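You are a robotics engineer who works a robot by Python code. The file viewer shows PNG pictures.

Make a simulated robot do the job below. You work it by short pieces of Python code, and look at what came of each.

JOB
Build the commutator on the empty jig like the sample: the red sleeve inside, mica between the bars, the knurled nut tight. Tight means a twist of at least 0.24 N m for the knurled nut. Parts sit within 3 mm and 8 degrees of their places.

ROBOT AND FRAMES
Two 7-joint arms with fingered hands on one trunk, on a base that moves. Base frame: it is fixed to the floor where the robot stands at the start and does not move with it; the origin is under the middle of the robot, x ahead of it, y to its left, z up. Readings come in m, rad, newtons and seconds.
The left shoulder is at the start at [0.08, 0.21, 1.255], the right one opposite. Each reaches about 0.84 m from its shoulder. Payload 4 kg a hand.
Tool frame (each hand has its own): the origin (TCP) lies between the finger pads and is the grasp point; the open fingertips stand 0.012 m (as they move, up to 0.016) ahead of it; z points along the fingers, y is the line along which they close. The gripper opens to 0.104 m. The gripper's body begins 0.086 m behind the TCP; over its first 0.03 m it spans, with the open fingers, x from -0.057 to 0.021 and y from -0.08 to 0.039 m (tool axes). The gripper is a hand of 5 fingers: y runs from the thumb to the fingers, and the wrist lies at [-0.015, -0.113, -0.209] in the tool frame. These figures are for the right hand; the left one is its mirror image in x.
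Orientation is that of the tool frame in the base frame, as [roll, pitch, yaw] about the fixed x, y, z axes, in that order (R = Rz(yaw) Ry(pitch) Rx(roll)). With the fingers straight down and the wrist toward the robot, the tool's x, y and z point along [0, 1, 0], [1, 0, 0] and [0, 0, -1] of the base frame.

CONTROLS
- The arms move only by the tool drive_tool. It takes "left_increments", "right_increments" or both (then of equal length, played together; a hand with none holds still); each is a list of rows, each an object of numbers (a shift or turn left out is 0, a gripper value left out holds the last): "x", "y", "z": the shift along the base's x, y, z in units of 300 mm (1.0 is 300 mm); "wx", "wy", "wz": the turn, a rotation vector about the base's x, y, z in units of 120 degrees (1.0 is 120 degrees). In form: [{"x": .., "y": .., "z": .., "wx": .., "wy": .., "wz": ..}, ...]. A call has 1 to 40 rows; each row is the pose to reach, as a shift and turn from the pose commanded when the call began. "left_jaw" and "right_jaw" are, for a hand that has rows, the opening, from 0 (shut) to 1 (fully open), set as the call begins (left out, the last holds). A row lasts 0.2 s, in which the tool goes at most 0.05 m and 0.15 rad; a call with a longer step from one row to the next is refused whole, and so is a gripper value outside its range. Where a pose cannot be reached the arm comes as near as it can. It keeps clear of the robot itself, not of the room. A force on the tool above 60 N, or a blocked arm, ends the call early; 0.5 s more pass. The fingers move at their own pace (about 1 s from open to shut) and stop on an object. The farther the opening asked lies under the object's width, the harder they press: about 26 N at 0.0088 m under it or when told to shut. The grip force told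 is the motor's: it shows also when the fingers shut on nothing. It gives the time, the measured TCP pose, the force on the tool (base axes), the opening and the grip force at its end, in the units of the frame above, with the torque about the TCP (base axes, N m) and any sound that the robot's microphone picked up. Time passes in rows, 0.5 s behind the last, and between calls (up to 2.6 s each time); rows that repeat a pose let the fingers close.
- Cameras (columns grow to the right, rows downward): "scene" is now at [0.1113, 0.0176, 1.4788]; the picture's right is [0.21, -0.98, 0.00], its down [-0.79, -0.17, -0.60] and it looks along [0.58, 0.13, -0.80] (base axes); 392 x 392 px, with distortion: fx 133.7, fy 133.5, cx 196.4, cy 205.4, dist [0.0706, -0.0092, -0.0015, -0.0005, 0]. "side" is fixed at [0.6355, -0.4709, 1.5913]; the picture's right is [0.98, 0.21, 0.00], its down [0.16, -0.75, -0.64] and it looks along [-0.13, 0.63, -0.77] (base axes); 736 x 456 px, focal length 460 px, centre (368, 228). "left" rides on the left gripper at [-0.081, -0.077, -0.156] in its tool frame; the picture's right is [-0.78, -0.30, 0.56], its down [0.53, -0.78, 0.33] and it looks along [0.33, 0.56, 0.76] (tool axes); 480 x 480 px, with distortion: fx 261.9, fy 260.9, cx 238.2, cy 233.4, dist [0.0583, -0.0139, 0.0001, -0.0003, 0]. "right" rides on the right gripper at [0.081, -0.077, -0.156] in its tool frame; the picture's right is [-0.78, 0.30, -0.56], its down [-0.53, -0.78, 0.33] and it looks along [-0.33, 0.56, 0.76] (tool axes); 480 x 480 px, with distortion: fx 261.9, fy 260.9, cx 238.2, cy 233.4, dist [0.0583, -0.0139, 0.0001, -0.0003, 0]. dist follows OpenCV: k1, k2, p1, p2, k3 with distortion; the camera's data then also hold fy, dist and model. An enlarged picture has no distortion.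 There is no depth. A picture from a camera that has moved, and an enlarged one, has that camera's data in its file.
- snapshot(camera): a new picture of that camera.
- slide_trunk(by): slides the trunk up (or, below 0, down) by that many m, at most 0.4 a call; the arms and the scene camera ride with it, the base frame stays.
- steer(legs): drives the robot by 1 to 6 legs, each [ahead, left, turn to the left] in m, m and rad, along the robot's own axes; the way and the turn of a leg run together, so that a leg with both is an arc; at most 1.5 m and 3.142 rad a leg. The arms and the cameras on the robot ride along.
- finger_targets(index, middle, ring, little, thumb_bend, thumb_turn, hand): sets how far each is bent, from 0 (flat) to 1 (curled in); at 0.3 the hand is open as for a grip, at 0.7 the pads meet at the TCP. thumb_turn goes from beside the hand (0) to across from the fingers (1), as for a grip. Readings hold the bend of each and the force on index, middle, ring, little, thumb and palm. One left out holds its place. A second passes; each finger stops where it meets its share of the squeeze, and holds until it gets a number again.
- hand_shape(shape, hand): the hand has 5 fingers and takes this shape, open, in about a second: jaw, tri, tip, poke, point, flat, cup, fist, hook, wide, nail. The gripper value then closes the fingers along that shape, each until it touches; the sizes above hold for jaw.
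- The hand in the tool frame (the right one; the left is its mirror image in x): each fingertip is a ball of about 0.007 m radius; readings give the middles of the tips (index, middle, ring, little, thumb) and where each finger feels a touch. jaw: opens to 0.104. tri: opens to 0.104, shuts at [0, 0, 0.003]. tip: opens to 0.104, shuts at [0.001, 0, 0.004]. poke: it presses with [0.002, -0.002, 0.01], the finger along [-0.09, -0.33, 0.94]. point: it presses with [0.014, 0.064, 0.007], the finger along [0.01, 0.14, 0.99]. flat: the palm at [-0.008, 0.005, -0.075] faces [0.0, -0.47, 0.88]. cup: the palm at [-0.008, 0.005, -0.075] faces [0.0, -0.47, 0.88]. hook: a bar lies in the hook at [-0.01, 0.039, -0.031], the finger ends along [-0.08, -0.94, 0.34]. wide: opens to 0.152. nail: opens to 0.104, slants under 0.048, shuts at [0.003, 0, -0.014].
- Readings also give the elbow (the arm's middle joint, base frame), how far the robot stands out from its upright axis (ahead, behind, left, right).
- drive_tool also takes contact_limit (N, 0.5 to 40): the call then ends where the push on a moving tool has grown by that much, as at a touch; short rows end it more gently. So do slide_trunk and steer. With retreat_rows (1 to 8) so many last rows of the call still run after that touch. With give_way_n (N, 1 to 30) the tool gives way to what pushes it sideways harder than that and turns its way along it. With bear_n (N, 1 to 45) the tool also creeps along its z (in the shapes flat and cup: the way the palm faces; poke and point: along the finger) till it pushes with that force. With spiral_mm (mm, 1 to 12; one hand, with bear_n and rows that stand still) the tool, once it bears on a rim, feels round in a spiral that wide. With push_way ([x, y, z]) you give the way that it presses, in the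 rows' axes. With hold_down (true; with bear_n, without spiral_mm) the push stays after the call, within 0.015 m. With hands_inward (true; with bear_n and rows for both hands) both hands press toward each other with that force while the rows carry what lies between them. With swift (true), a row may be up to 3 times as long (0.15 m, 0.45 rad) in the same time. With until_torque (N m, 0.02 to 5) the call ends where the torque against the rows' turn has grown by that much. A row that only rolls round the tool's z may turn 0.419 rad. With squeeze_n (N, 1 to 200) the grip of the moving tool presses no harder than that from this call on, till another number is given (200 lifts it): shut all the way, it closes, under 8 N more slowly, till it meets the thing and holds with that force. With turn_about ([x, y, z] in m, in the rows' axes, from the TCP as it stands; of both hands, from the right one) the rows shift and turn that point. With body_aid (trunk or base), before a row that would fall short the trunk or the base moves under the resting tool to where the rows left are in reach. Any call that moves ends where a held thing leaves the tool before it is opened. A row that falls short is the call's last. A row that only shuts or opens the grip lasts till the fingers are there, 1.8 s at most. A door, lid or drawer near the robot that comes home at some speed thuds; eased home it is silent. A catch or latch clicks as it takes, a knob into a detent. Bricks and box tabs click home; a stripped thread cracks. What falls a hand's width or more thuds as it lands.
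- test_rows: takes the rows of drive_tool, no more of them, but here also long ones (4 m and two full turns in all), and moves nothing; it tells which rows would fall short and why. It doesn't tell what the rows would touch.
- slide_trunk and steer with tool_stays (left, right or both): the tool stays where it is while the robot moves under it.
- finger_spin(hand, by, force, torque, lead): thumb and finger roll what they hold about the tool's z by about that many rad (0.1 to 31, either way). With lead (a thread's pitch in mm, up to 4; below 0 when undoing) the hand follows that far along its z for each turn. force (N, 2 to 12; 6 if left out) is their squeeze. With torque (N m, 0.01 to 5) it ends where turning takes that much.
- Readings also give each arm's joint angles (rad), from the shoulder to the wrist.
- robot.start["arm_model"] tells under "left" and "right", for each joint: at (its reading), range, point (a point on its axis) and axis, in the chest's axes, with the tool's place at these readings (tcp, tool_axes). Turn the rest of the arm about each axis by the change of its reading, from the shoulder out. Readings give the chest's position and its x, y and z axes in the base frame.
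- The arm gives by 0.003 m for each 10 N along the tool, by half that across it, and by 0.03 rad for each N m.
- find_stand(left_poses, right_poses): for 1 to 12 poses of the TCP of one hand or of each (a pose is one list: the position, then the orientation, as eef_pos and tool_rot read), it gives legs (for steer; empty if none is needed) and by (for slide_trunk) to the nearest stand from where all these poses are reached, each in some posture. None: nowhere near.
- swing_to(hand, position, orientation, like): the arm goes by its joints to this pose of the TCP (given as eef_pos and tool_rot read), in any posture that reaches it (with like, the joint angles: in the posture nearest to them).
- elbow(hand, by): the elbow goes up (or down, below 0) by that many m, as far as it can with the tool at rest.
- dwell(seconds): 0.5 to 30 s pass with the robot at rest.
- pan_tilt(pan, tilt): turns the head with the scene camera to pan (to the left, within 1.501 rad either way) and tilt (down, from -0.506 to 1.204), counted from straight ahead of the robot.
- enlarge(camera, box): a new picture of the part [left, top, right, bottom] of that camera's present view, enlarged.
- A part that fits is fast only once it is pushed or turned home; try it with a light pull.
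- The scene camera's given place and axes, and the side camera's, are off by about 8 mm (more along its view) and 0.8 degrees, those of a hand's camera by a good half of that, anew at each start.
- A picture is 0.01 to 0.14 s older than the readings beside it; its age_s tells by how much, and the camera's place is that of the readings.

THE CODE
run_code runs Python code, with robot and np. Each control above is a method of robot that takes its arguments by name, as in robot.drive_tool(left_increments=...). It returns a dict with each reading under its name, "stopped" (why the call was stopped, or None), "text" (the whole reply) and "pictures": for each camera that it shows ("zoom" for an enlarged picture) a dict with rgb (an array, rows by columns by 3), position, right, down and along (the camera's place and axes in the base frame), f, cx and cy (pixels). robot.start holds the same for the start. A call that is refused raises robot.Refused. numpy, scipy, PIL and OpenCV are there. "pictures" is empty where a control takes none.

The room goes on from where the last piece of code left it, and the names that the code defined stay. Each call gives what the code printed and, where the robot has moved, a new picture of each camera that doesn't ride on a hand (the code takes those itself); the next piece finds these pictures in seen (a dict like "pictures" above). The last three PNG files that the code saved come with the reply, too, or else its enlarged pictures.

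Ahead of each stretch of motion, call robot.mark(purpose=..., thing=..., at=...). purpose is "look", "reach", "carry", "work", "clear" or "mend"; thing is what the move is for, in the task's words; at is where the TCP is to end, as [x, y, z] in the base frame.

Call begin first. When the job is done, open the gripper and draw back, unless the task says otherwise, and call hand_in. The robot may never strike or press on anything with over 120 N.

Request:
begin()

```text
The code runs in /workdir/runs/start0.
t: 0.0
left_eef_pos: [0.4573, 0.5023, 1.0353]
left_tool_rot: [-3.141, 0.001, 1.57]
left_ft_force: [-0.1, 0.1, -0.4]
left_torque: [0.01, -0.02, -0.01]
left_opening: 0.1035
left_grasp_force: 0.1
left_shape: jaw
left_bend: [0.3, 0.3, 0.3, 0.3, 0.3, 0.97]
left_finger forces: [0.1, 0.0, 0.0, 0.0, 0.1, 0.1]
left_fingertips: [[-0.0062, 0.0574, 0.003], [0.0105, 0.0584, 0.0043], [0.0287, 0.0595, -0.0004], [0.0432, 0.0574, -0.0191], [0.001, -0.0598, 0.0023]]
left_joint angles: [1.108, 0.81, -0.351, 1.538, 0.709, -1.73, -0.469]
left_elbow: [0.1651, 0.3966, 1.0326]
right_eef_pos: [0.4106, -0.2435, 1.0771]
right_tool_rot: [3.14, 0.0, 1.57]
right_ft_force: [0.5, 0.9, -0.6]
right_torque: [0.01, 0.0, 0.02]
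right_opening: 0.1039
right_grasp_force: 0.1
right_shape: jaw
right_bend: [0.3, 0.3, 0.3, 0.3, 0.3, 0.97]
right_finger forces: [0.1, 0.1, 0.0, 0.0, 0.0, 0.1]
right_fingertips: [[0.0062, 0.057, 0.0027], [-0.0102, 0.0585, 0.004], [-0.0281, 0.0587, -0.0002], [-0.0426, 0.0569, -0.0187], [-0.0006, -0.0595, 0.0024]]
right_joint angles: [0.911, 0.766, -0.768, 2.251, 0.642, -2.012, 0.407]
right_elbow: [0.1918, -0.3717, 1.0292]
trunk travel left (down, up): [-0.63, 0.21]
robot x, y, heading: [0.0019, -0.0019, 0.001]
stands out: [0.533, 0.27, 0.566, 0.445]
chest position: [0.0027, 0.001, 1.2547]
chest axes: [[1.0, 0.0, -0.0021], [0.0, 1.0, -0.0005], [0.0021, 0.0005, 1.0]]
head pan, tilt: [0.211, 0.93]
at 0 s; pictures: scene, side
```

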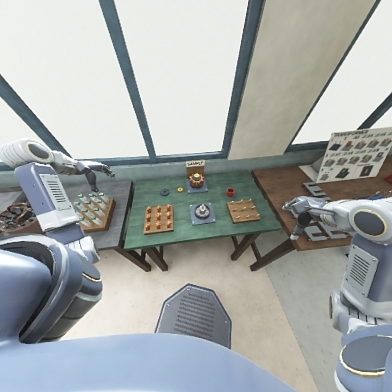

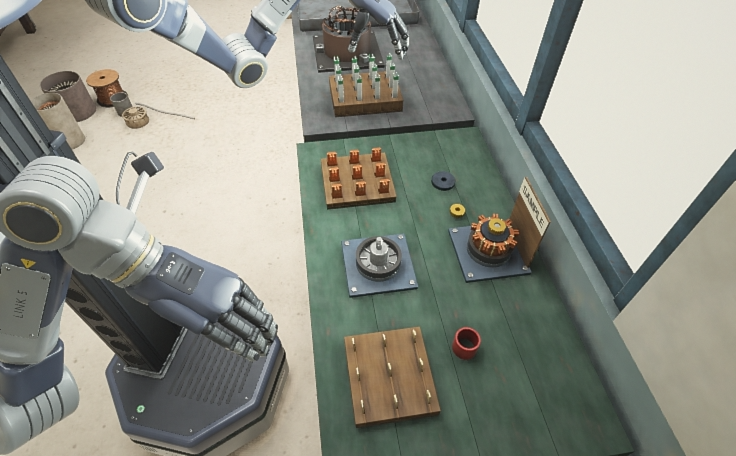

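```python
from PIL import Image
import os
print(os.getcwd())
print(robot.start.keys())
def save(p,name):
    Image.fromarray(p['rgb'].astype(np.uint8)).save(name)
r=robot.enlarge(camera='side',box=[440,170,560,290]); save(r['pictures']['zoom'],'a.png'); print({k:v for k,v in r['pictures']['zoom'].items() if k!='rgb'}, r['pictures']['zoom']['rgb'].shape)
r=robot.enlarge(camera='side',box=[330,215,430,305]); save(r['pictures']['zoom'],'b.png')
r=robot.enlarge(camera='side',box=[310,130,410,220]); save(r['pictures']['zoom'],'c.png')
print(robot.start['arm_model'])
```

```text
/workdir/runs/start0
dict_keys(['stopped', 'text', 't', 'left_eef_pos', 'left_tool_rot', 'left_ft_force', 'left_torque', 'left_opening', 'left_grasp_force', 'left_shape', 'left_bend', 'left_finger forces', 'left_fingertips', 'left_joint angles', 'left_elbow', 'right_eef_pos', 'right_tool_rot', 'right_ft_force', 'right_torque', 'right_opening', 'right_grasp_force', 'right_shape', 'right_bend', 'right_finger forces', 'right_fingertips', 'right_joint angles', 'right_elbow', 'trunk travel left (down, up)', 'robot x, y, heading', 'stands out', 'chest position', 'chest axes', 'head pan, tilt', 'pictures', 'arm_model'])
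{'position': array([ 0.6355, -0.4709,  1.5913]), 'right': array([0.9786, 0.2058, 0.    ]), 'down': array([ 0.1583, -0.7528, -0.6389]), 'along': array([-0.1315,  0.6252, -0.7693]), 'f': 1749.0, 'cx': -133.6, 'cy': 220.4, 'age_s': 0.077} (456, 736, 3)
{'left': {'at': [1.10898, 0.81036, -0.35151, 1.53764, 0.70808, -1.72997, -0.47002], 'range': [[-1.8675, 1.8675], [-1.15192, 2.16421], [-2.56563, 2.56563], [0.03491, 2.56563], [-2.86234, 2.86234], [-2.00713, 2.00713], [-3.00197, 3.00197]], 'point': [[0.0773, 0.2093, 0.0704], [0.0774, 0.2093, 0.0004], [0.1066, 0.2677, -0.0616], [0.1628, 0.3955, -0.2197], [0.2148, 0.4257, -0.1423], [0.3384, 0.5169, -0.008], [0.3807, 0.5169, -0.0637]], 'axis': [[-0.0021, -0.0005, 1.0], [0.8953, -0.4455, 0.0016], [-0.3242, -0.6491, 0.6882], [0.7353, -0.6306, -0.2483], [-0.6056, -0.4468, -0.6585], [0.3606, -0.8917, 0.2735], [-0.6045, -0.0002, 0.7966]], 'slides': [False, False, False, False, False, False, False], 'tcp': [0.4525, 0.5019, -0.2168], 'tool_axes': [[0.0002, 1.0, 0.0003], [1.0, -0.0002, 0.0033], [0.0033, 0.0003, -1.0]]}, 'right': {'at': [0.91054, 0.7662, -0.76812, 2.25235, 0.64246, -2.01167, 0.40736], 'range': [[-1.8675, 1.8675], [-1.15192, 2.16421], [-2.56563, 2.56563], [0.03491, 2.56563], [-2.86234, 2.86234], [-2.00713, 2.00713], [-3.00197, 3.00197]], 'point': [[0.0773, -0.2107, 0.0701], [0.0774, -0.2107, 0.0001], [0.1158, -0.2599, -0.0647], [0.1881, -0.3752, -0.2259], [0.2093, -0.3326, -0.1401], [0.2916, -0.2596, 0.0317], [0.3339, -0.2596, -0.0241]], 'axis': [[0.0021, 0.0005, -1.0], [-0.7898, -0.6134, -0.002], [0.4268, -0.5473, -0.72], [-0.2619, -0.8368, 0.4808], [0.4034, 0.3577, 0.8422], [0.3155, -0.9184, 0.2389], [0.6047, 0.0006, -0.7965]], 'slides': [False, False, False, False, False, False, False], 'tcp': [0.4058, -0.2444, -0.1771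], 'tool_axes': [[0.0, 1.0, 0.0008], [1.0, 0.0, 0.0036], [0.0036, 0.0008, -1.0]]}}
at 0 s; pictures: a.png, b.png, c.png
```

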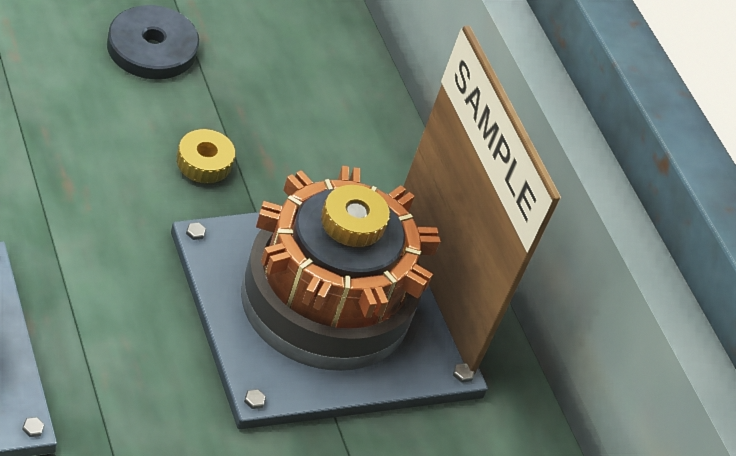

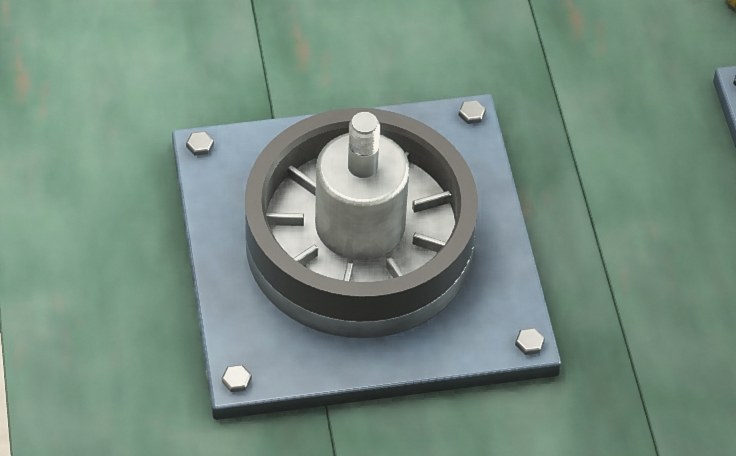

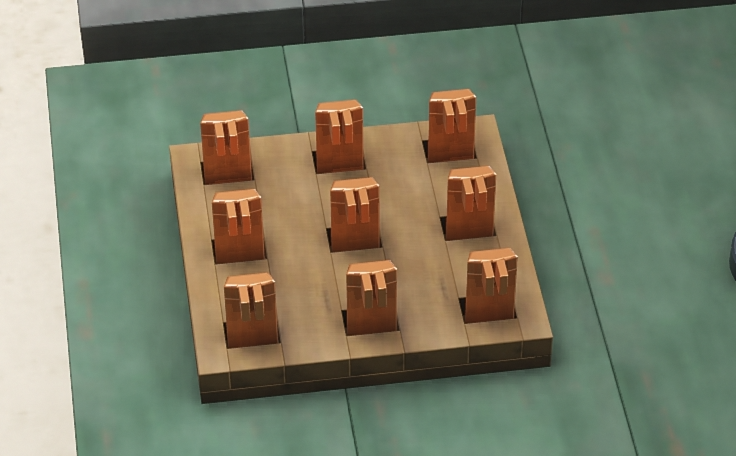

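```python
r=robot.enlarge(camera='side',box=[335,315,495,435]); save(r['pictures']['zoom'],'a.png'); 
r=robot.enlarge(camera='scene',box=[135,150,270,245]); save(r['pictures']['zoom'],'b.png');print({k:v for k,v in r['pictures']['zoom'].items() if k!='rgb'}, r['pictures']['zoom']['rgb'].shape)
r=robot.enlarge(camera='side',box=[455,205,535,275]); save(r['pictures']['zoom'],'c.png')
```

```text
{'position': array([0.1113, 0.0176, 1.4788]), 'right': array([ 2.102e-01, -9.777e-01,  1.000e-04]), 'down': array([-0.7852, -0.1688, -0.5958]), 'along': array([ 0.5825,  0.1251, -0.8031]), 'f': 395.1, 'cx': 178.6, 'cy': 218.4, 'age_s': 0.073} (392, 392, 3)
at 0 s; pictures: a.png, b.png, c.png
```

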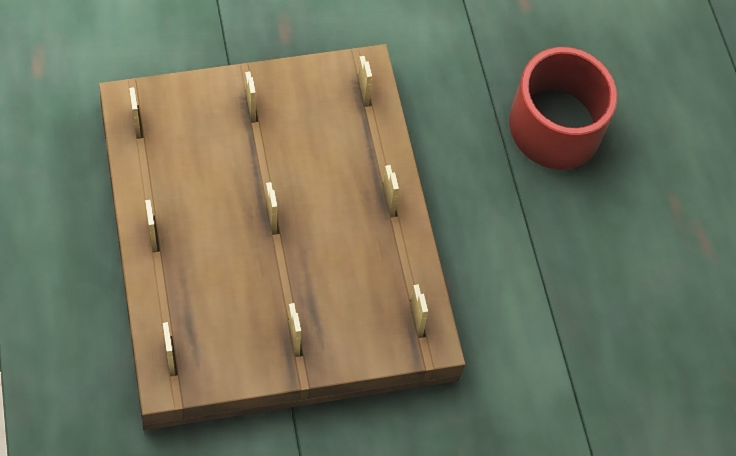

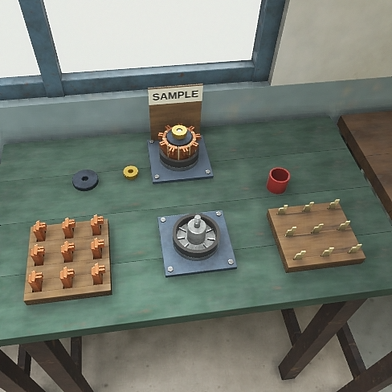

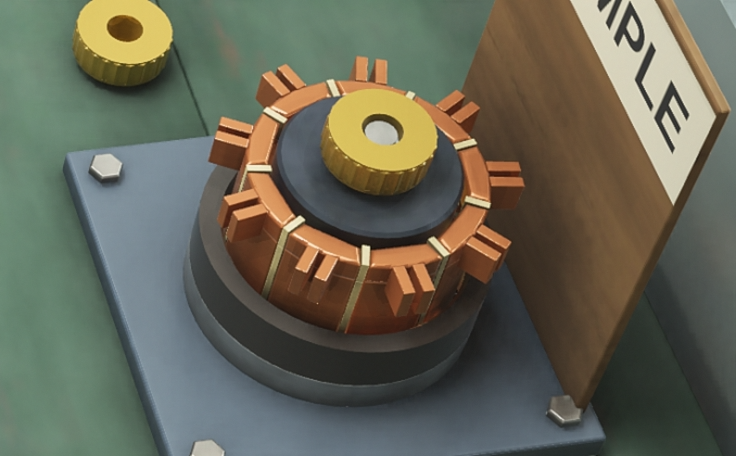

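```python
import cv2, pickle
from scipy.spatial.transform import Rotation as Rot
from scipy.optimize import least_squares
P={}
def zoom(cam,box,name,up=1):
    r=robot.enlarge(camera=cam,box=[float(b) for b in box]); p=r['pictures']['zoom']; P[name]=p
    im=Image.fromarray(p['rgb'].astype(np.uint8))
    if up!=1: im=im.resize((im.width*up,im.height*up),Image.BICUBIC)
    im.save(name+'.png'); return p
def ray(p,u,v):
    d=p['along']+p['right']*(u-p['cx'])/p['f']+p['down']*(v-p['cy'])/p['f']
    return np.array(p['position']),d/np.linalg.norm(d)
def onz(p,u,v,z):
    o,d=ray(p,u,v); return o+d*(z-o[2])/d[2]
def proj(p,X):
    X=np.asarray(X,float)-p['position']
    zz=X@p['along']
    return np.stack([p['cx']+p['f']*(X@p['right'])/zz,p['cy']+p['f']*(X@p['down'])/zz],-1)
def tri(*obs):
    A=np.zeros((3,3));b=np.zeros(3)
    for p,u,v in obs:
        o,d=ray(p,u,v);M=np.eye(3)-np.outer(d,d);A+=M;b+=M@o
    X=np.linalg.solve(A,b)
    e=[np.linalg.norm(np.cross(X-ray(p,u,v)[0],ray(p,u,v)[1])) for p,u,v in obs]
    return X,np.round(e,4)
zoom('scene',[135,190,187,242],'sc_bars',2)
zoom('scene',[180,190,226,236],'sc_jig',2)
zoom('scene',[218,178,270,230],'sc_mica',2)
```

```text
at 0 s; pictures: sc_bars.png, sc_jig.png, sc_mica.png
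```

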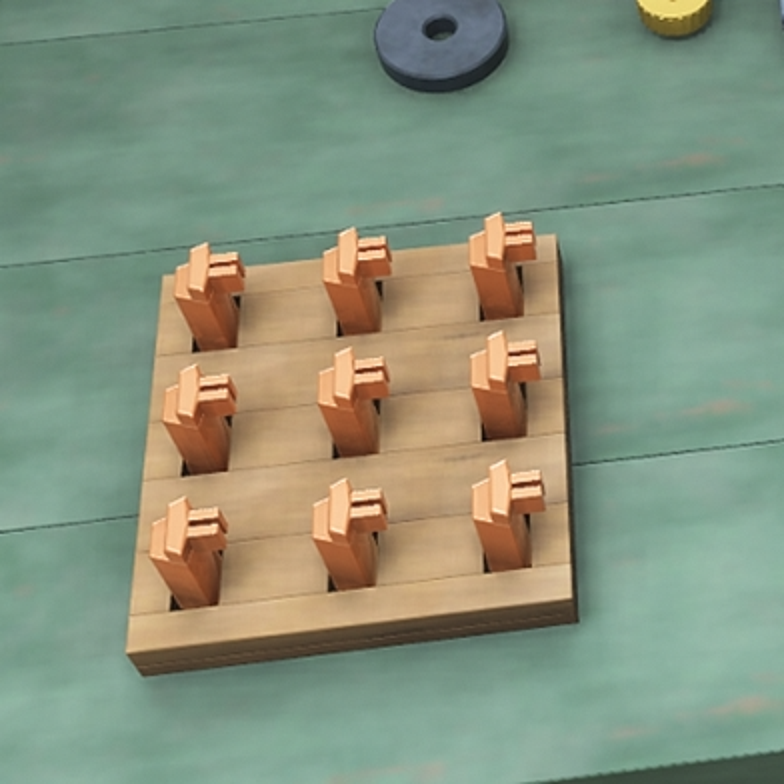

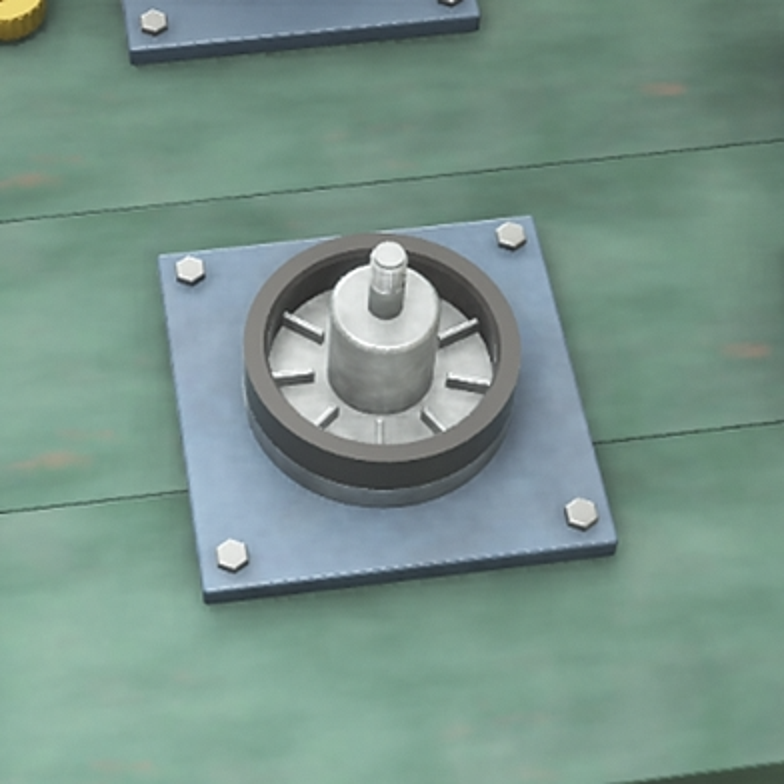

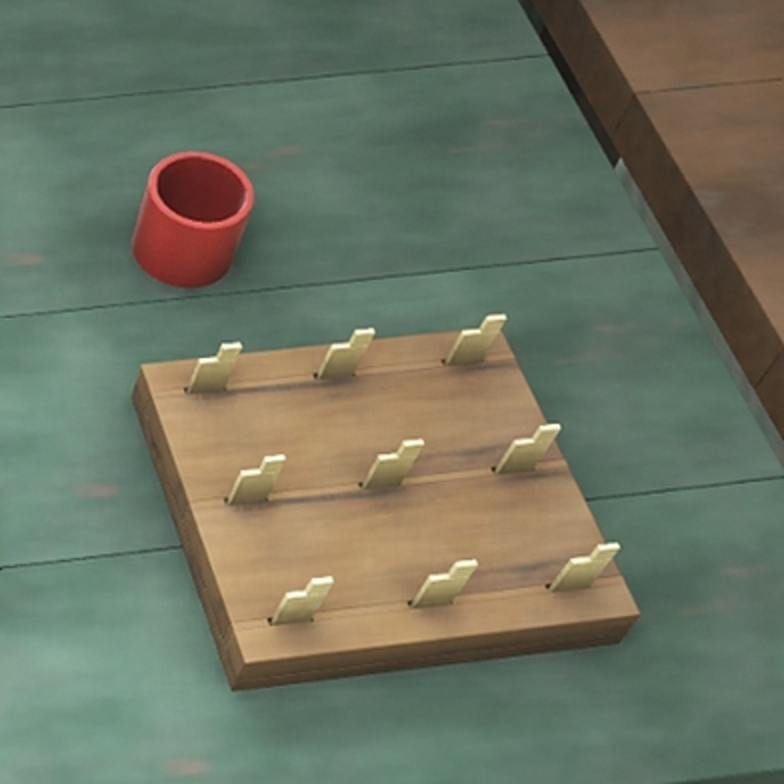

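```python
zoom('scene',[180,158,214,192],'sc_sample',2)
zoom('side',[345,225,415,285],'sd_jig',1)
zoom('scene',[160,200,182,222],'sc_bar1',2)
```

```text
at 0 s; pictures: sc_sample.png, sd_jig.png, sc_bar1.png
```

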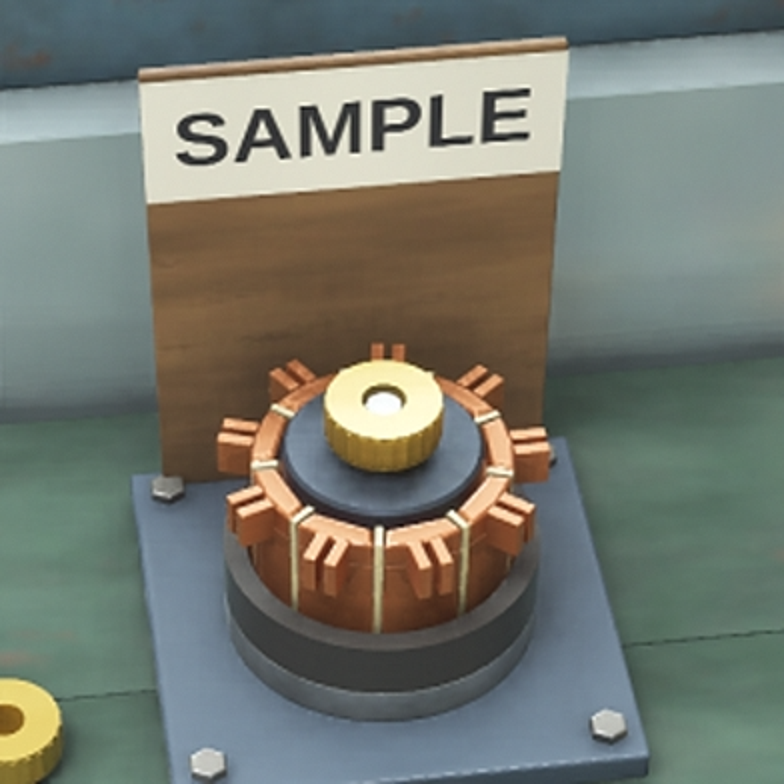

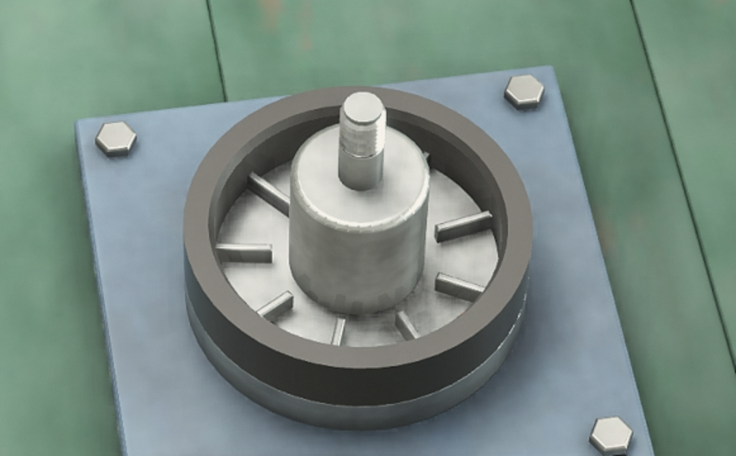

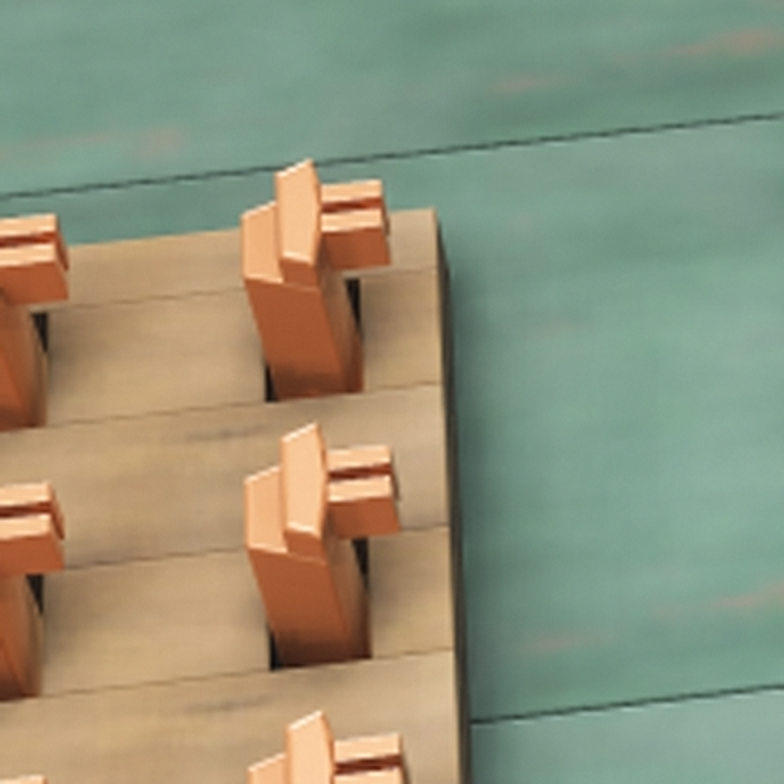

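```python
np.set_printoptions(precision=4,suppress=True,linewidth=150)
a=P['sc_jig'];b=P['sd_jig']
for n,s,d in [('stud',(389,254),(363,107)),('b++',(190,268),(524,88)),('b-+',(232,553),(116,135)),('b+-',(511,234),(611,434)),('pl++',(159,255),(552,66)),('pl-+',(204,594),(76,121))]:
    print(n,tri((a,s[0]/2,s[1]/2),(b,*d)))
zoom('side',[315,140,405,215],'sd_bars',1)
zoom('side',[338,320,448,430],'sd_mica',1)
zoom('side',[420,160,480,225],'sd_nut',1)
```

```text
stud (array([0.5443, 0.074 , 0.8947]), array([0.0014, 0.0014]))
b++ (array([0.5779, 0.1493, 0.82  ]), array([0.0023, 0.0023]))
b-+ (array([0.4688, 0.1093, 0.8191]), array([0.0018, 0.0018]))
b+- (array([0.6187, 0.0397, 0.8189]), array([0.0017, 0.0017]))
pl++ (array([0.5842, 0.1625, 0.8158]), array([0.0024, 0.0024]))
pl-+ (array([0.4552, 0.1158, 0.8135]), array([0.0015, 0.0015]))
at 0 s; pictures: sd_bars.png, sd_mica.png, sd_nut.png
```

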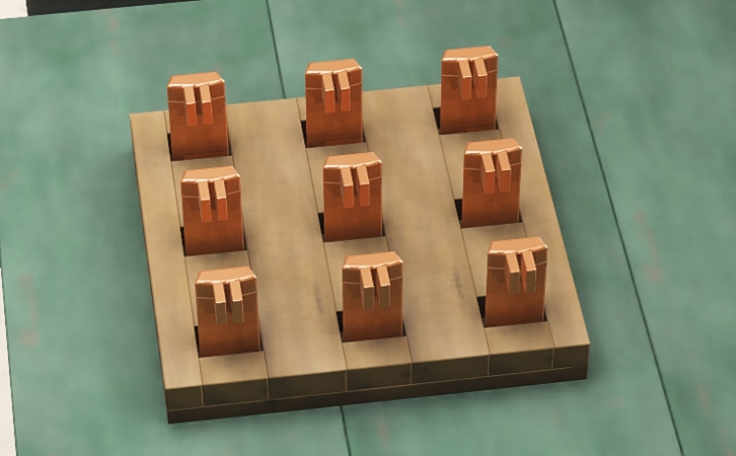

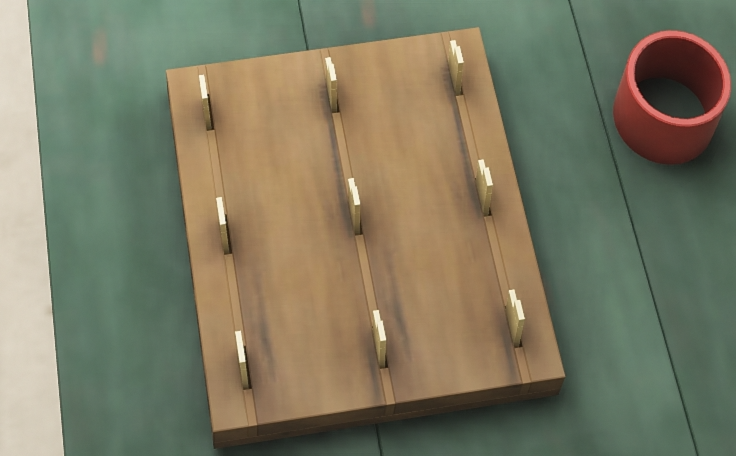

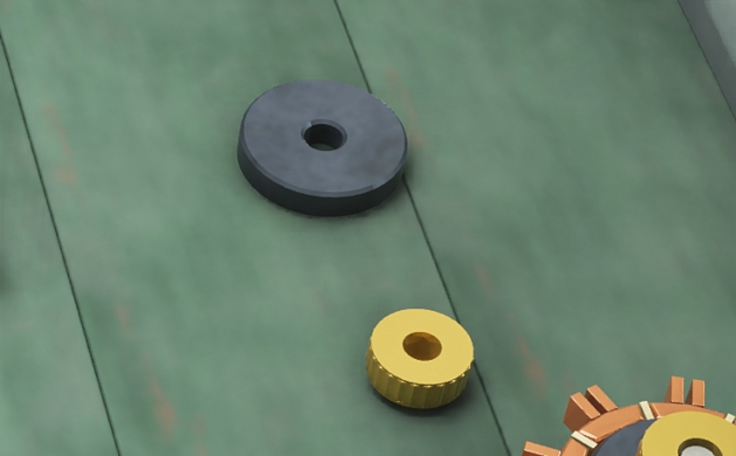

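```python
def snap(cam,name):
    r=robot.snapshot(camera=cam); p=r['pictures'][cam]; P[name]=p; save(p,name+'.png'); return p
for c in ['left','right']:
    p=snap(c,'h_'+c); print({k:v for k,v in p.items() if k!='rgb'})
```

```text
{'position': array([0.3785, 0.4221, 1.1901]), 'right': array([-0.2979, -0.7755, -0.5567]), 'down': array([-0.7768,  0.5358, -0.3309]), 'along': array([ 0.5548,  0.3338, -0.762 ]), 'f': 261.9, 'cx': 238.2, 'cy': 233.4, 'fy': 260.9, 'dist': array([ 0.0583, -0.0139,  0.0001, -0.0003,  0.    ]), 'model': 'radial', 'age_s': 0.08}
{'position': array([ 0.331 , -0.1625,  1.2319]), 'right': array([ 0.2965, -0.7752,  0.5578]), 'down': array([-0.7767, -0.5356, -0.3314]), 'along': array([ 0.5556, -0.335 , -0.761 ]), 'f': 261.9, 'cx': 238.2, 'cy': 233.4, 'fy': 260.9, 'dist': array([ 0.0583, -0.0139,  0.0001, -0.0003,  0.    ]), 'model': 'radial', 'age_s': 0.102}
at 0 s; pictures: h_left.png, h_right.png
```

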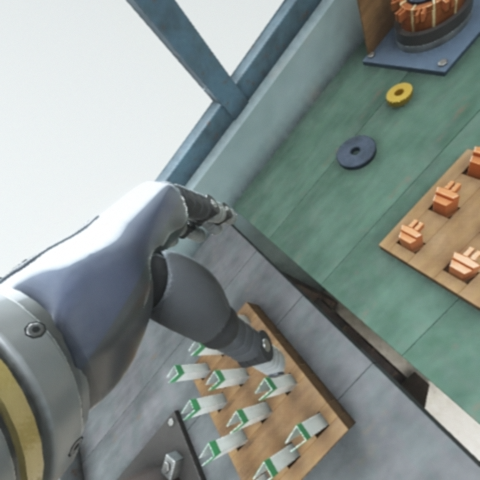

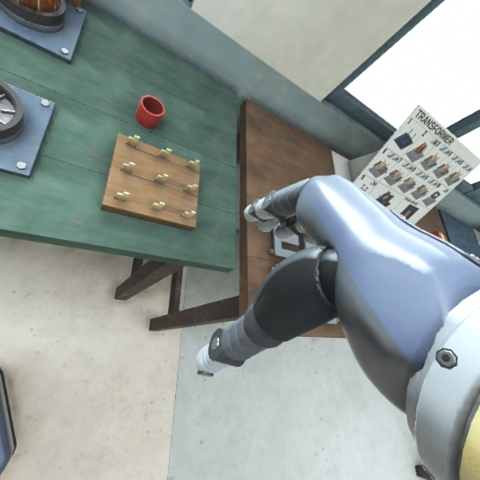

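```python
zoom('left',[380,170,480,290],'hl_bars',2)
zoom('right',[95,125,210,235],'hr_mica',2)
zoom('right',[0,80,90,180],'hr_jig',2)
```

```text
at 0 s; pictures: hl_bars.png, hr_mica.png, hr_jig.png
```

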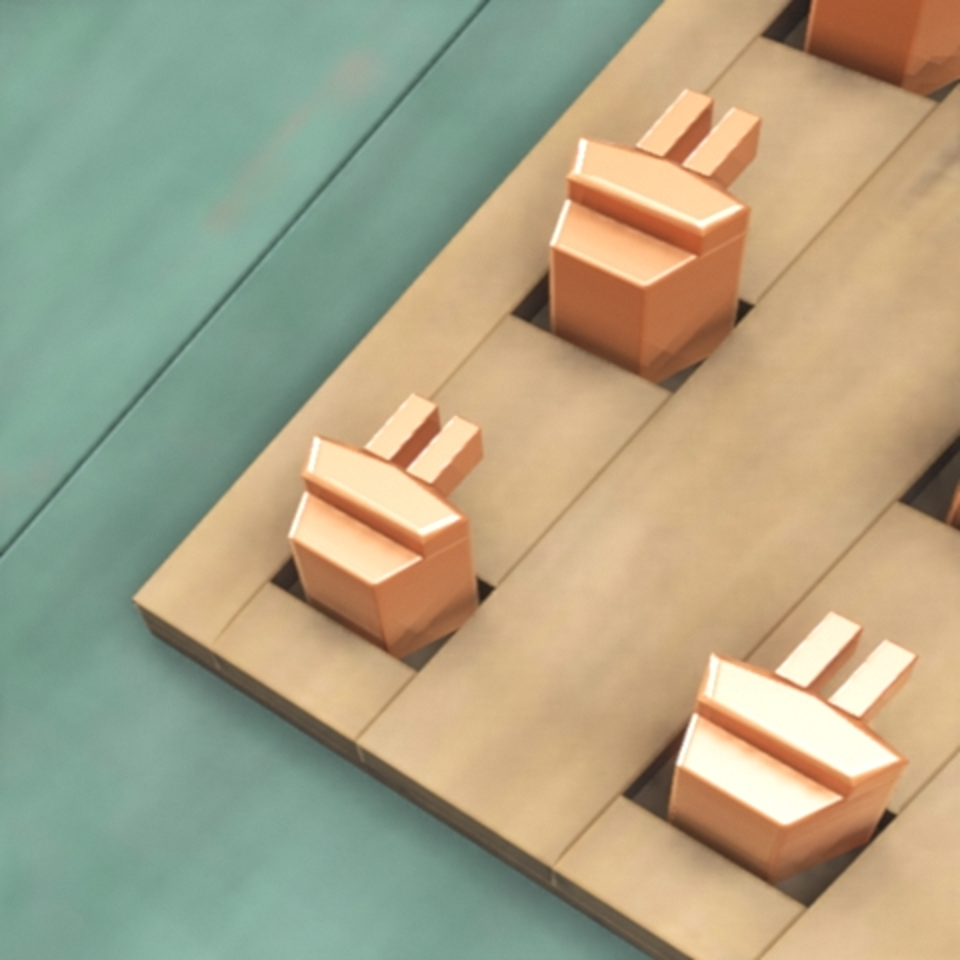

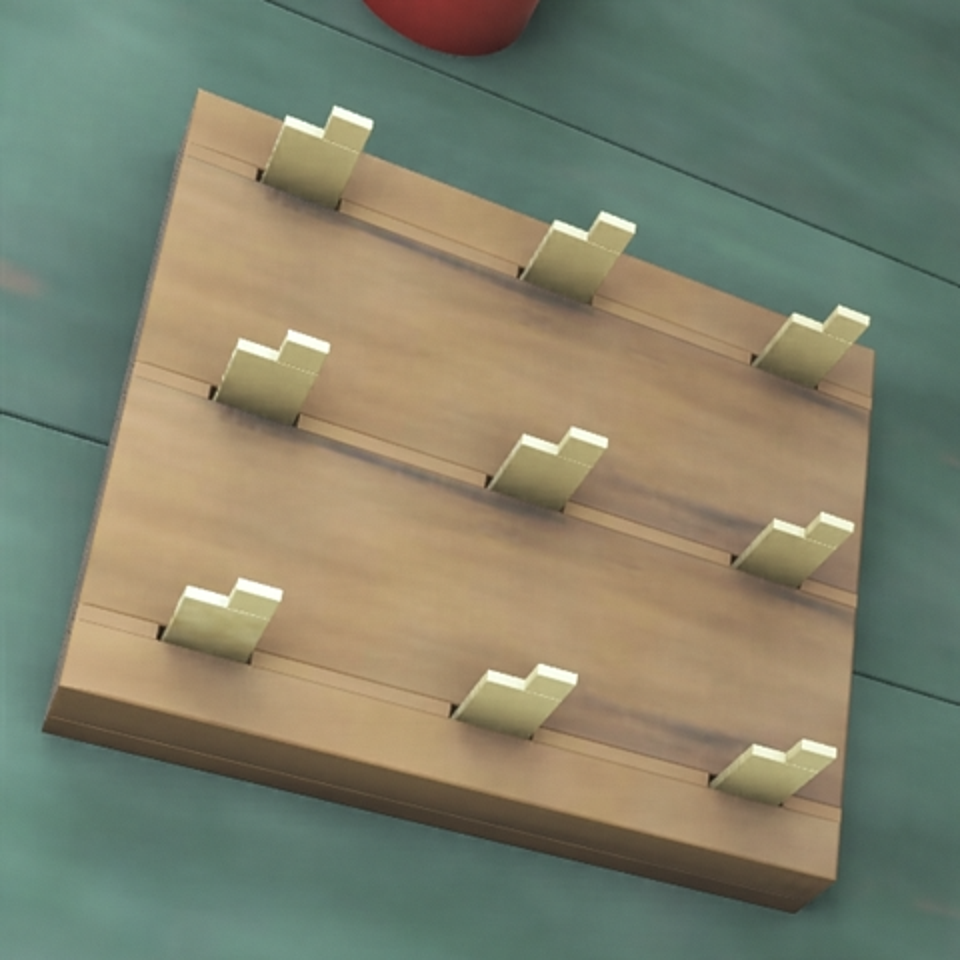

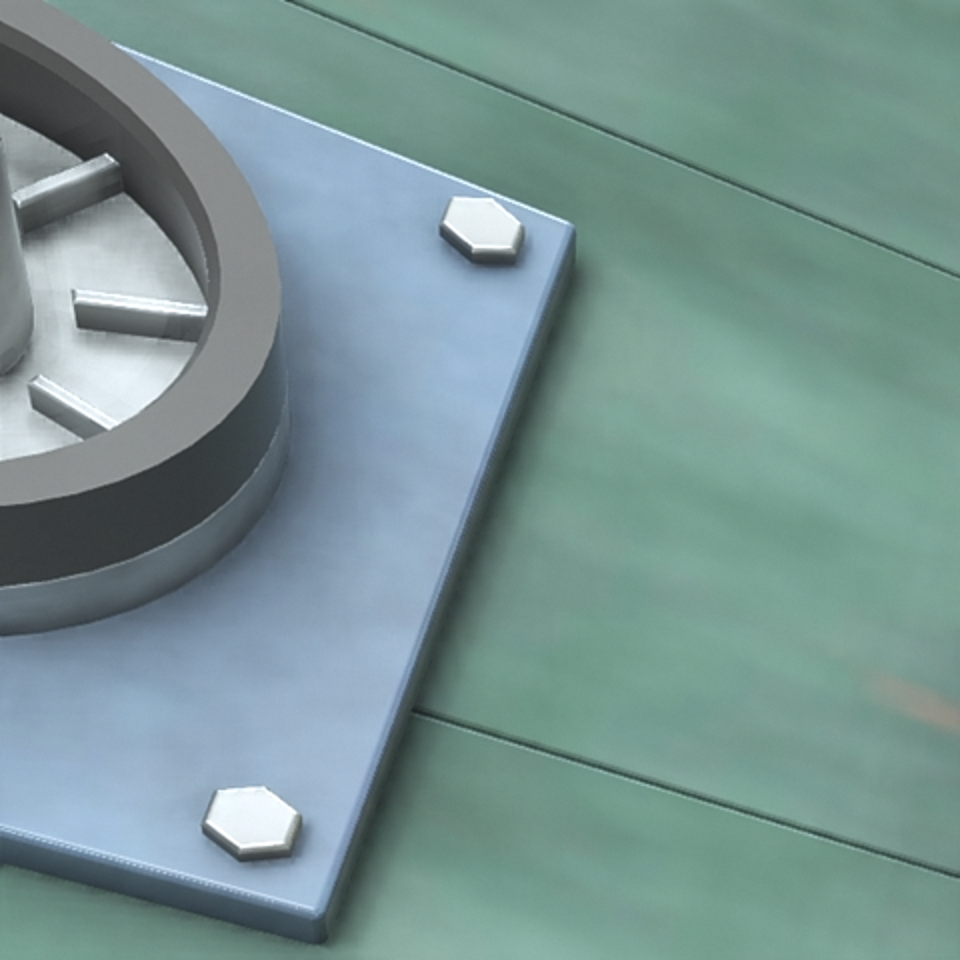

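```python
zoom('left',[325,70,425,180],'hl_nut',2)
zoom('left',[355,0,480,90],'hl_sample',2)
zoom('scene',[150,172,190,208],'sc_nut',2)
```

```text
at 0 s; pictures: hl_nut.png, hl_sample.png, sc_nut.png
```

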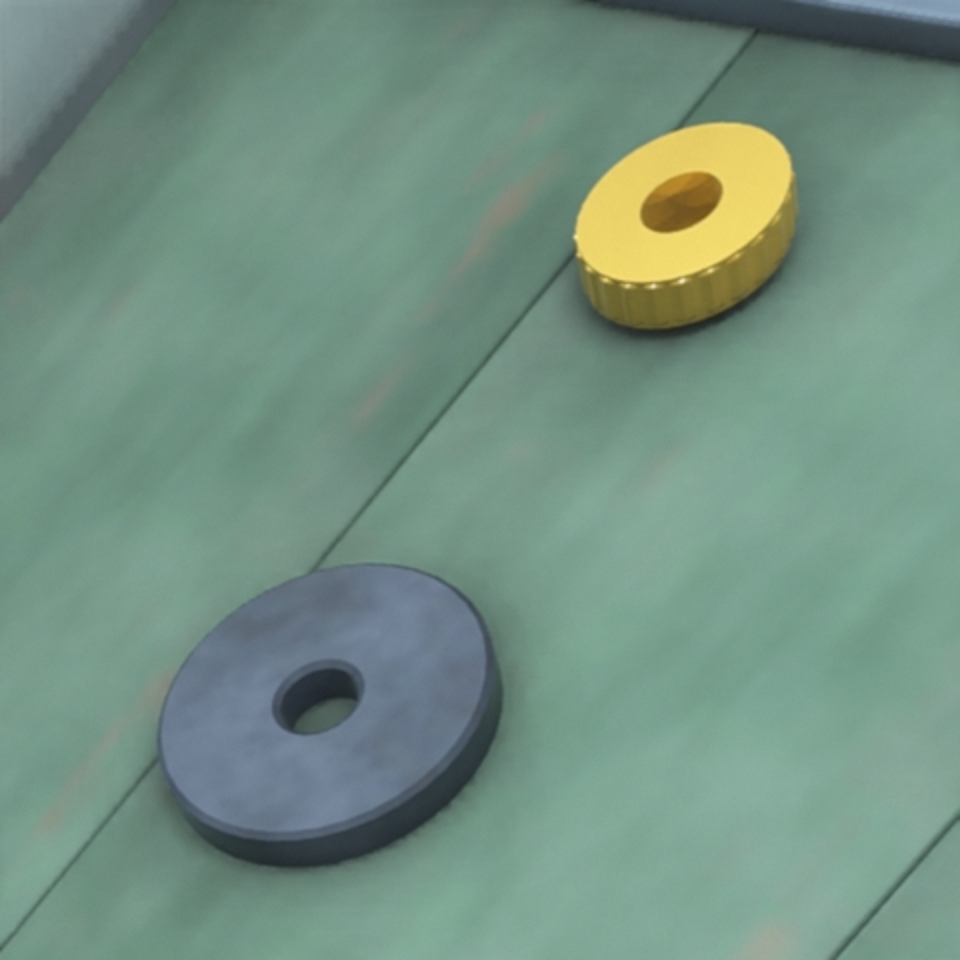

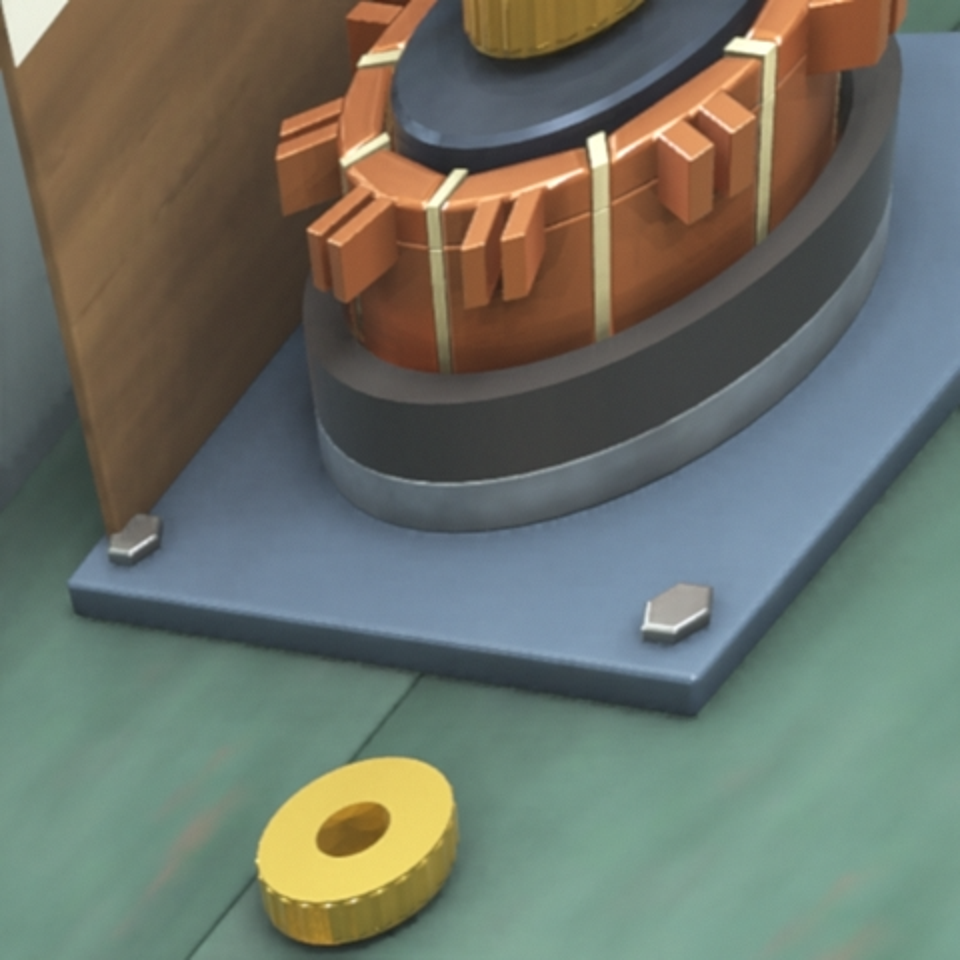

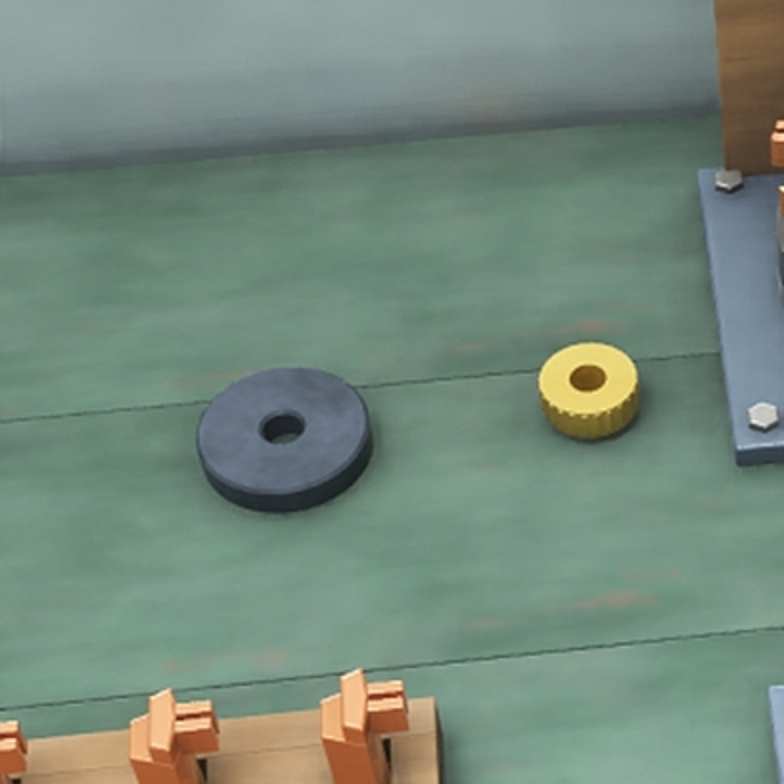

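```python
zoom('side',[445,205,545,285],'sd_sample',1)
zoom('right',[0,0,180,135],'hr_sample',2)
zoom('side',[338,226,424,300],'sd_jig2',1)
```

```text
at 0 s; pictures: sd_sample.png, hr_sample.png, sd_jig2.png
```

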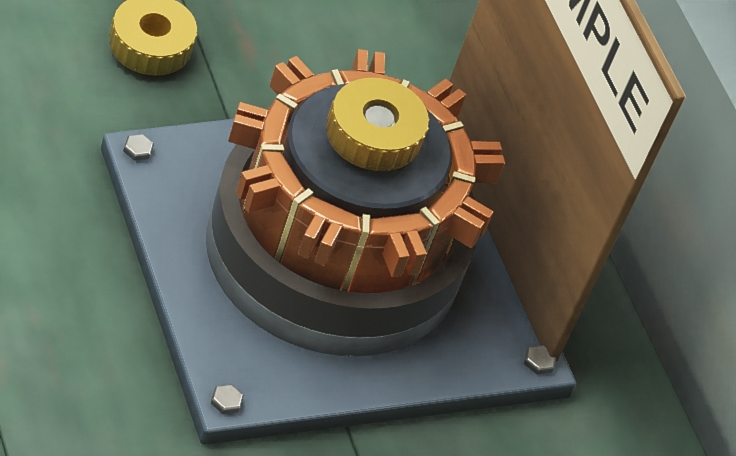

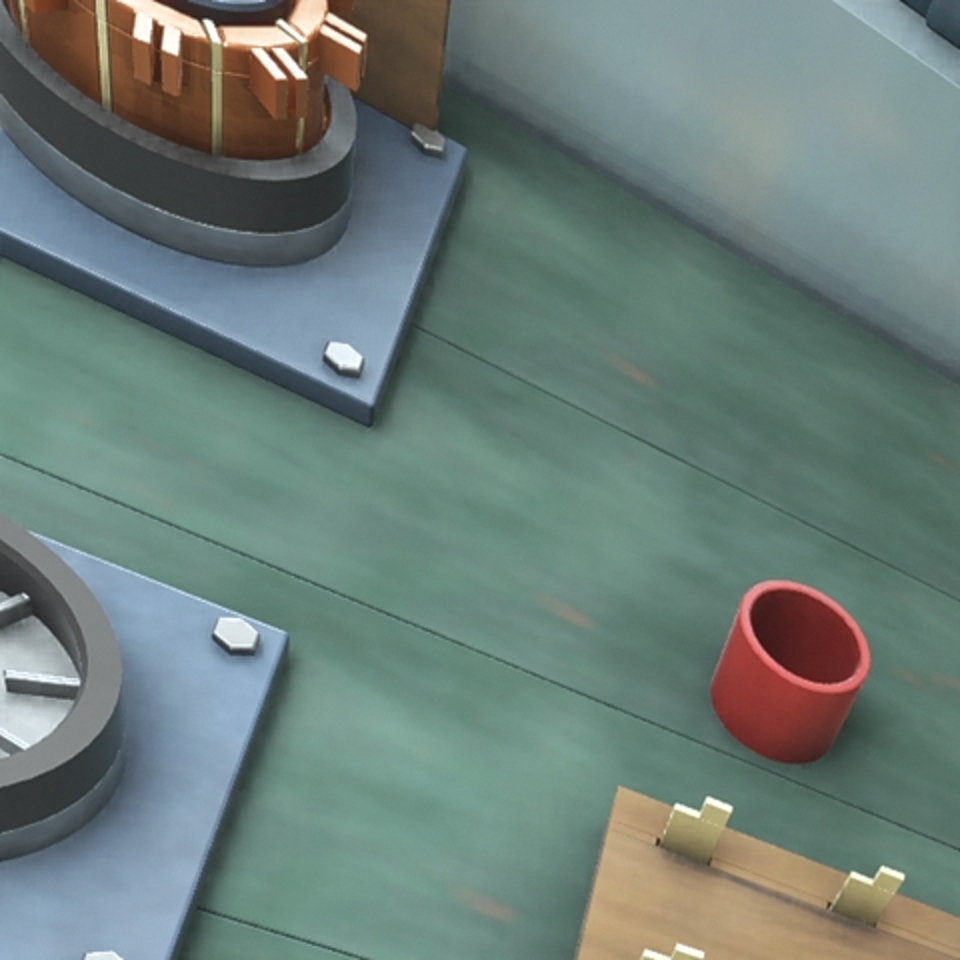

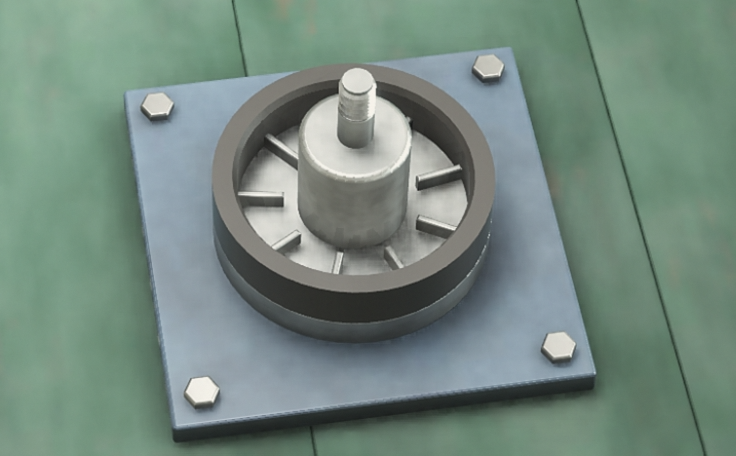

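```python
CAM={'sc':'scene','sd':'side','hl':'left','hr':'right'}
def sc(n): return 1 if n.startswith('sd') else 2
def pix(n,u,v):
    s=sc(n); return ((u+0.5)/s-0.5,(v+0.5)/s-0.5) if False else (u/s,v/s)
obs={
'jb++':[('sc_jig',190,268),('sd_jig',524,88),('sd_jig2',488,65)],
'jb-+':[('sc_jig',232,553),('sd_jig',116,135),('sd_jig2',157,103)],
'jb+-':[('sc_jig',511,234),('sd_jig',611,434),('sd_jig2',559,345),('hr_jig',482,225),('hr_sample',235,633)],
'jb--':[('sc_jig',582,512),('sd_jig2',201,390),('hr_jig',251,817)],
'stud':[('sc_jig',389,254),('sd_jig',363,107),('sd_jig2',357,81)],
'm++':[('sc_mica',140,366),('sd_mica',480,27),('hr_mica',199,89),('hr_sample',619,786)],
'm+-':[('sd_mica',565,377),('hr_mica',875,351)],
'm--':[('sc_mica',640,612),('sd_mica',213,433),('hr_mica',836,880)],
'm-+':[('sc_mica',243,662),('sd_mica',166,70),('hr_mica',60,685)],
'r++':[('sc_bars',162,276),('sd_bars',520,76),('hl_bars',134,600)],
'r+-':[('sc_bars',555,234),('sd_bars',589,344),('sc_bar1',435,208)],
'r--':[('sc_bars',572,597),('sd_bars',165,389)],
'r-+':[('sc_bars',127,653),('sd_bars',130,114)],
'cap':[('sc_nut',283,427),('sd_nut',324,134),('hl_nut',319,697)],
'nut':[('sc_nut',588,378),('sd_nut',422,346),('hl_nut',681,202),('hl_sample',353,829),('sd_sample',155,25)],
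'sb-+':[('sc_nut',763,414),('sc_sample',208,761),('sd_sample',139,144),('hl_sample',678,607)],
'sb++':[('sc_nut',728,178),('sc_sample',168,485),('hl_sample',135,534)],
'sb--':[('sc_sample',608,723),('sd_sample',227,396),('hr_sample',343,355)],
'sb+-':[('sd_sample',540,358),('hr_sample',428,137)],
'snut':[('sc_sample',383,398),('sd_sample',381,113)],
'sleeve':[('sc_mica',201,188),('sd_mica',678,78),('hr_sample',804,636)],
}
names=list(obs)
cams=['sc','sd','hl','hr']
def corr(p,c):
    R=Rot.from_rotvec(c[3:]).as_matrix()
    q=dict(p); q['position']=p['position']+c[:3]
    for k in ['right','down','along']: q[k]=R@p[k]
    return q
X0=np.array([tri(*[(P[n],*pix(n,u,v)) for n,u,v in obs[k]])[0] for k in names])
groups=[['jb++','jb-+','jb+-','jb--','sb-+','sb++','sb--','sb+-'],['m++','m+-','m--','m-+'],['r++','r+-','r--','r-+']]
def res(x):
    C=x[:24].reshape(4,6);X=x[24:].reshape(-1,3);r=[]
    for i,k in enumerate(names):
        for n,u,v in obs[k]:
            q=corr(P[n],C[cams.index(n[:2])]); r+=list((proj(q,X[i])-pix(n,u,v))*sc(n)/1.5)
    for j in range(4):
        s=1 if j<2 else 0.55
        r+=list(C[j,:3]/(0.005*s))+list(C[j,3:]/(0.008*s))
    for g in groups:
        z=np.array([X[names.index(k),2] for k in g]); r+=list((z-z.mean())/0.0002)
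    return np.array(r)
s=least_squares(res,np.r_[np.zeros(24),X0.ravel()],x_scale=0.001)
C0=s.x[:24].reshape(4,6);XB=dict(zip(names,s.x[24:].reshape(-1,3)))
print(C0); print(np.sqrt(np.mean(s.fun**2)))
for k in names: print(k,XB[k])
cov=np.linalg.inv(s.jac.T@s.jac); print(np.sqrt(np.diag(cov))[24+12:24+15])
def d(a,b): v=XB[a]-XB[b]; return np.linalg.norm(v), np.degrees(np.arctan2(v[1],v[0]))
for a,b in [('jb++','jb-+'),('jb+-','jb--'),('jb++','jb+-'),('jb-+','jb--'),('m++','m-+'),('m+-','m--'),('m++','m+-'),('r++','r-+'),('r+-','r--'),('r++','r+-'),('sb-+','sb--'),('sb++','sb-+')]: print(a,b,d(a,b))
```

```text
[[ 0.0065 -0.0021 -0.0057 -0.0089 -0.0009  0.0084]
 [ 0.0048 -0.0055  0.0019 -0.0011 -0.0089  0.0019]
 [-0.0021 -0.      0.0033 -0.0028 -0.0014 -0.0001]
 [-0.0013  0.0023 -0.0022  0.002   0.0069 -0.0055]]
0.4341263196840784
jb++ [0.5868 0.1474 0.812 ]
jb-+ [0.477 0.106 0.812]
jb+- [0.6282 0.0371 0.8119]
jb-- [ 0.5183 -0.0043  0.812 ]
stud [0.5526 0.0716 0.8881]
m++ [ 0.6571 -0.0621  0.8201]
m+- [ 0.7117 -0.2063  0.8202]
m-- [ 0.5801 -0.2561  0.8201]
m-+ [ 0.5253 -0.1117  0.8201]
r++ [0.5044 0.4025 0.818 ]
r+- [0.5586 0.2578 0.818 ]
r-- [0.4071 0.2005 0.818 ]
r-+ [0.3525 0.3447 0.8179]
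cap [0.6598 0.3467 0.8103]
nut [0.7012 0.2518 0.8143]
sb-+ [0.7005 0.1903 0.812 ]
sb++ [0.8101 0.2315 0.812 ]
sb-- [0.7417 0.0801 0.812 ]
sb+- [0.8515 0.1215 0.812 ]
snut [0.7762 0.1559 0.8904]
sleeve [ 0.7436 -0.0766  0.8379]
[0.0022 0.002  0.003 ]
jb++ jb-+ (np.float64(0.11734868972524257), np.float64(20.680312337715655))
jb+- jb-- (np.float64(0.11740742863943048), np.float64(20.648433178141183))
jb++ jb+- (np.float64(0.11780667255478326), np.float64(110.58734397353655))
jb-+ jb-- (np.float64(0.11774143444682139), np.float64(110.55872955003214))
m++ m-+ (np.float64(0.14074996305665186), np.float64(20.623037908679756))
m+- m-- (np.float64(0.14064977580551805), np.float64(20.71132541192849))
m++ m+- (np.float64(0.15421787878581678), np.float64(110.73859509324569))
r++ r-+ (np.float64(0.16251025787012602), np.float64(20.840419118599367))
r+- r-- (np.float64(0.16199661530393192), np.float64(20.720256565399705))
r++ r+- (np.float64(0.154539729428044), np.float64(110.52105417126045))
sb-+ sb-- (np.float64(0.11765650696131462), np.float64(110.5229662331651))
sb++ sb-+ (np.float64(0.1171197519329552), np.float64(20.588208127337815))
at 0 s; pictures: none, as the robot has not moved
```

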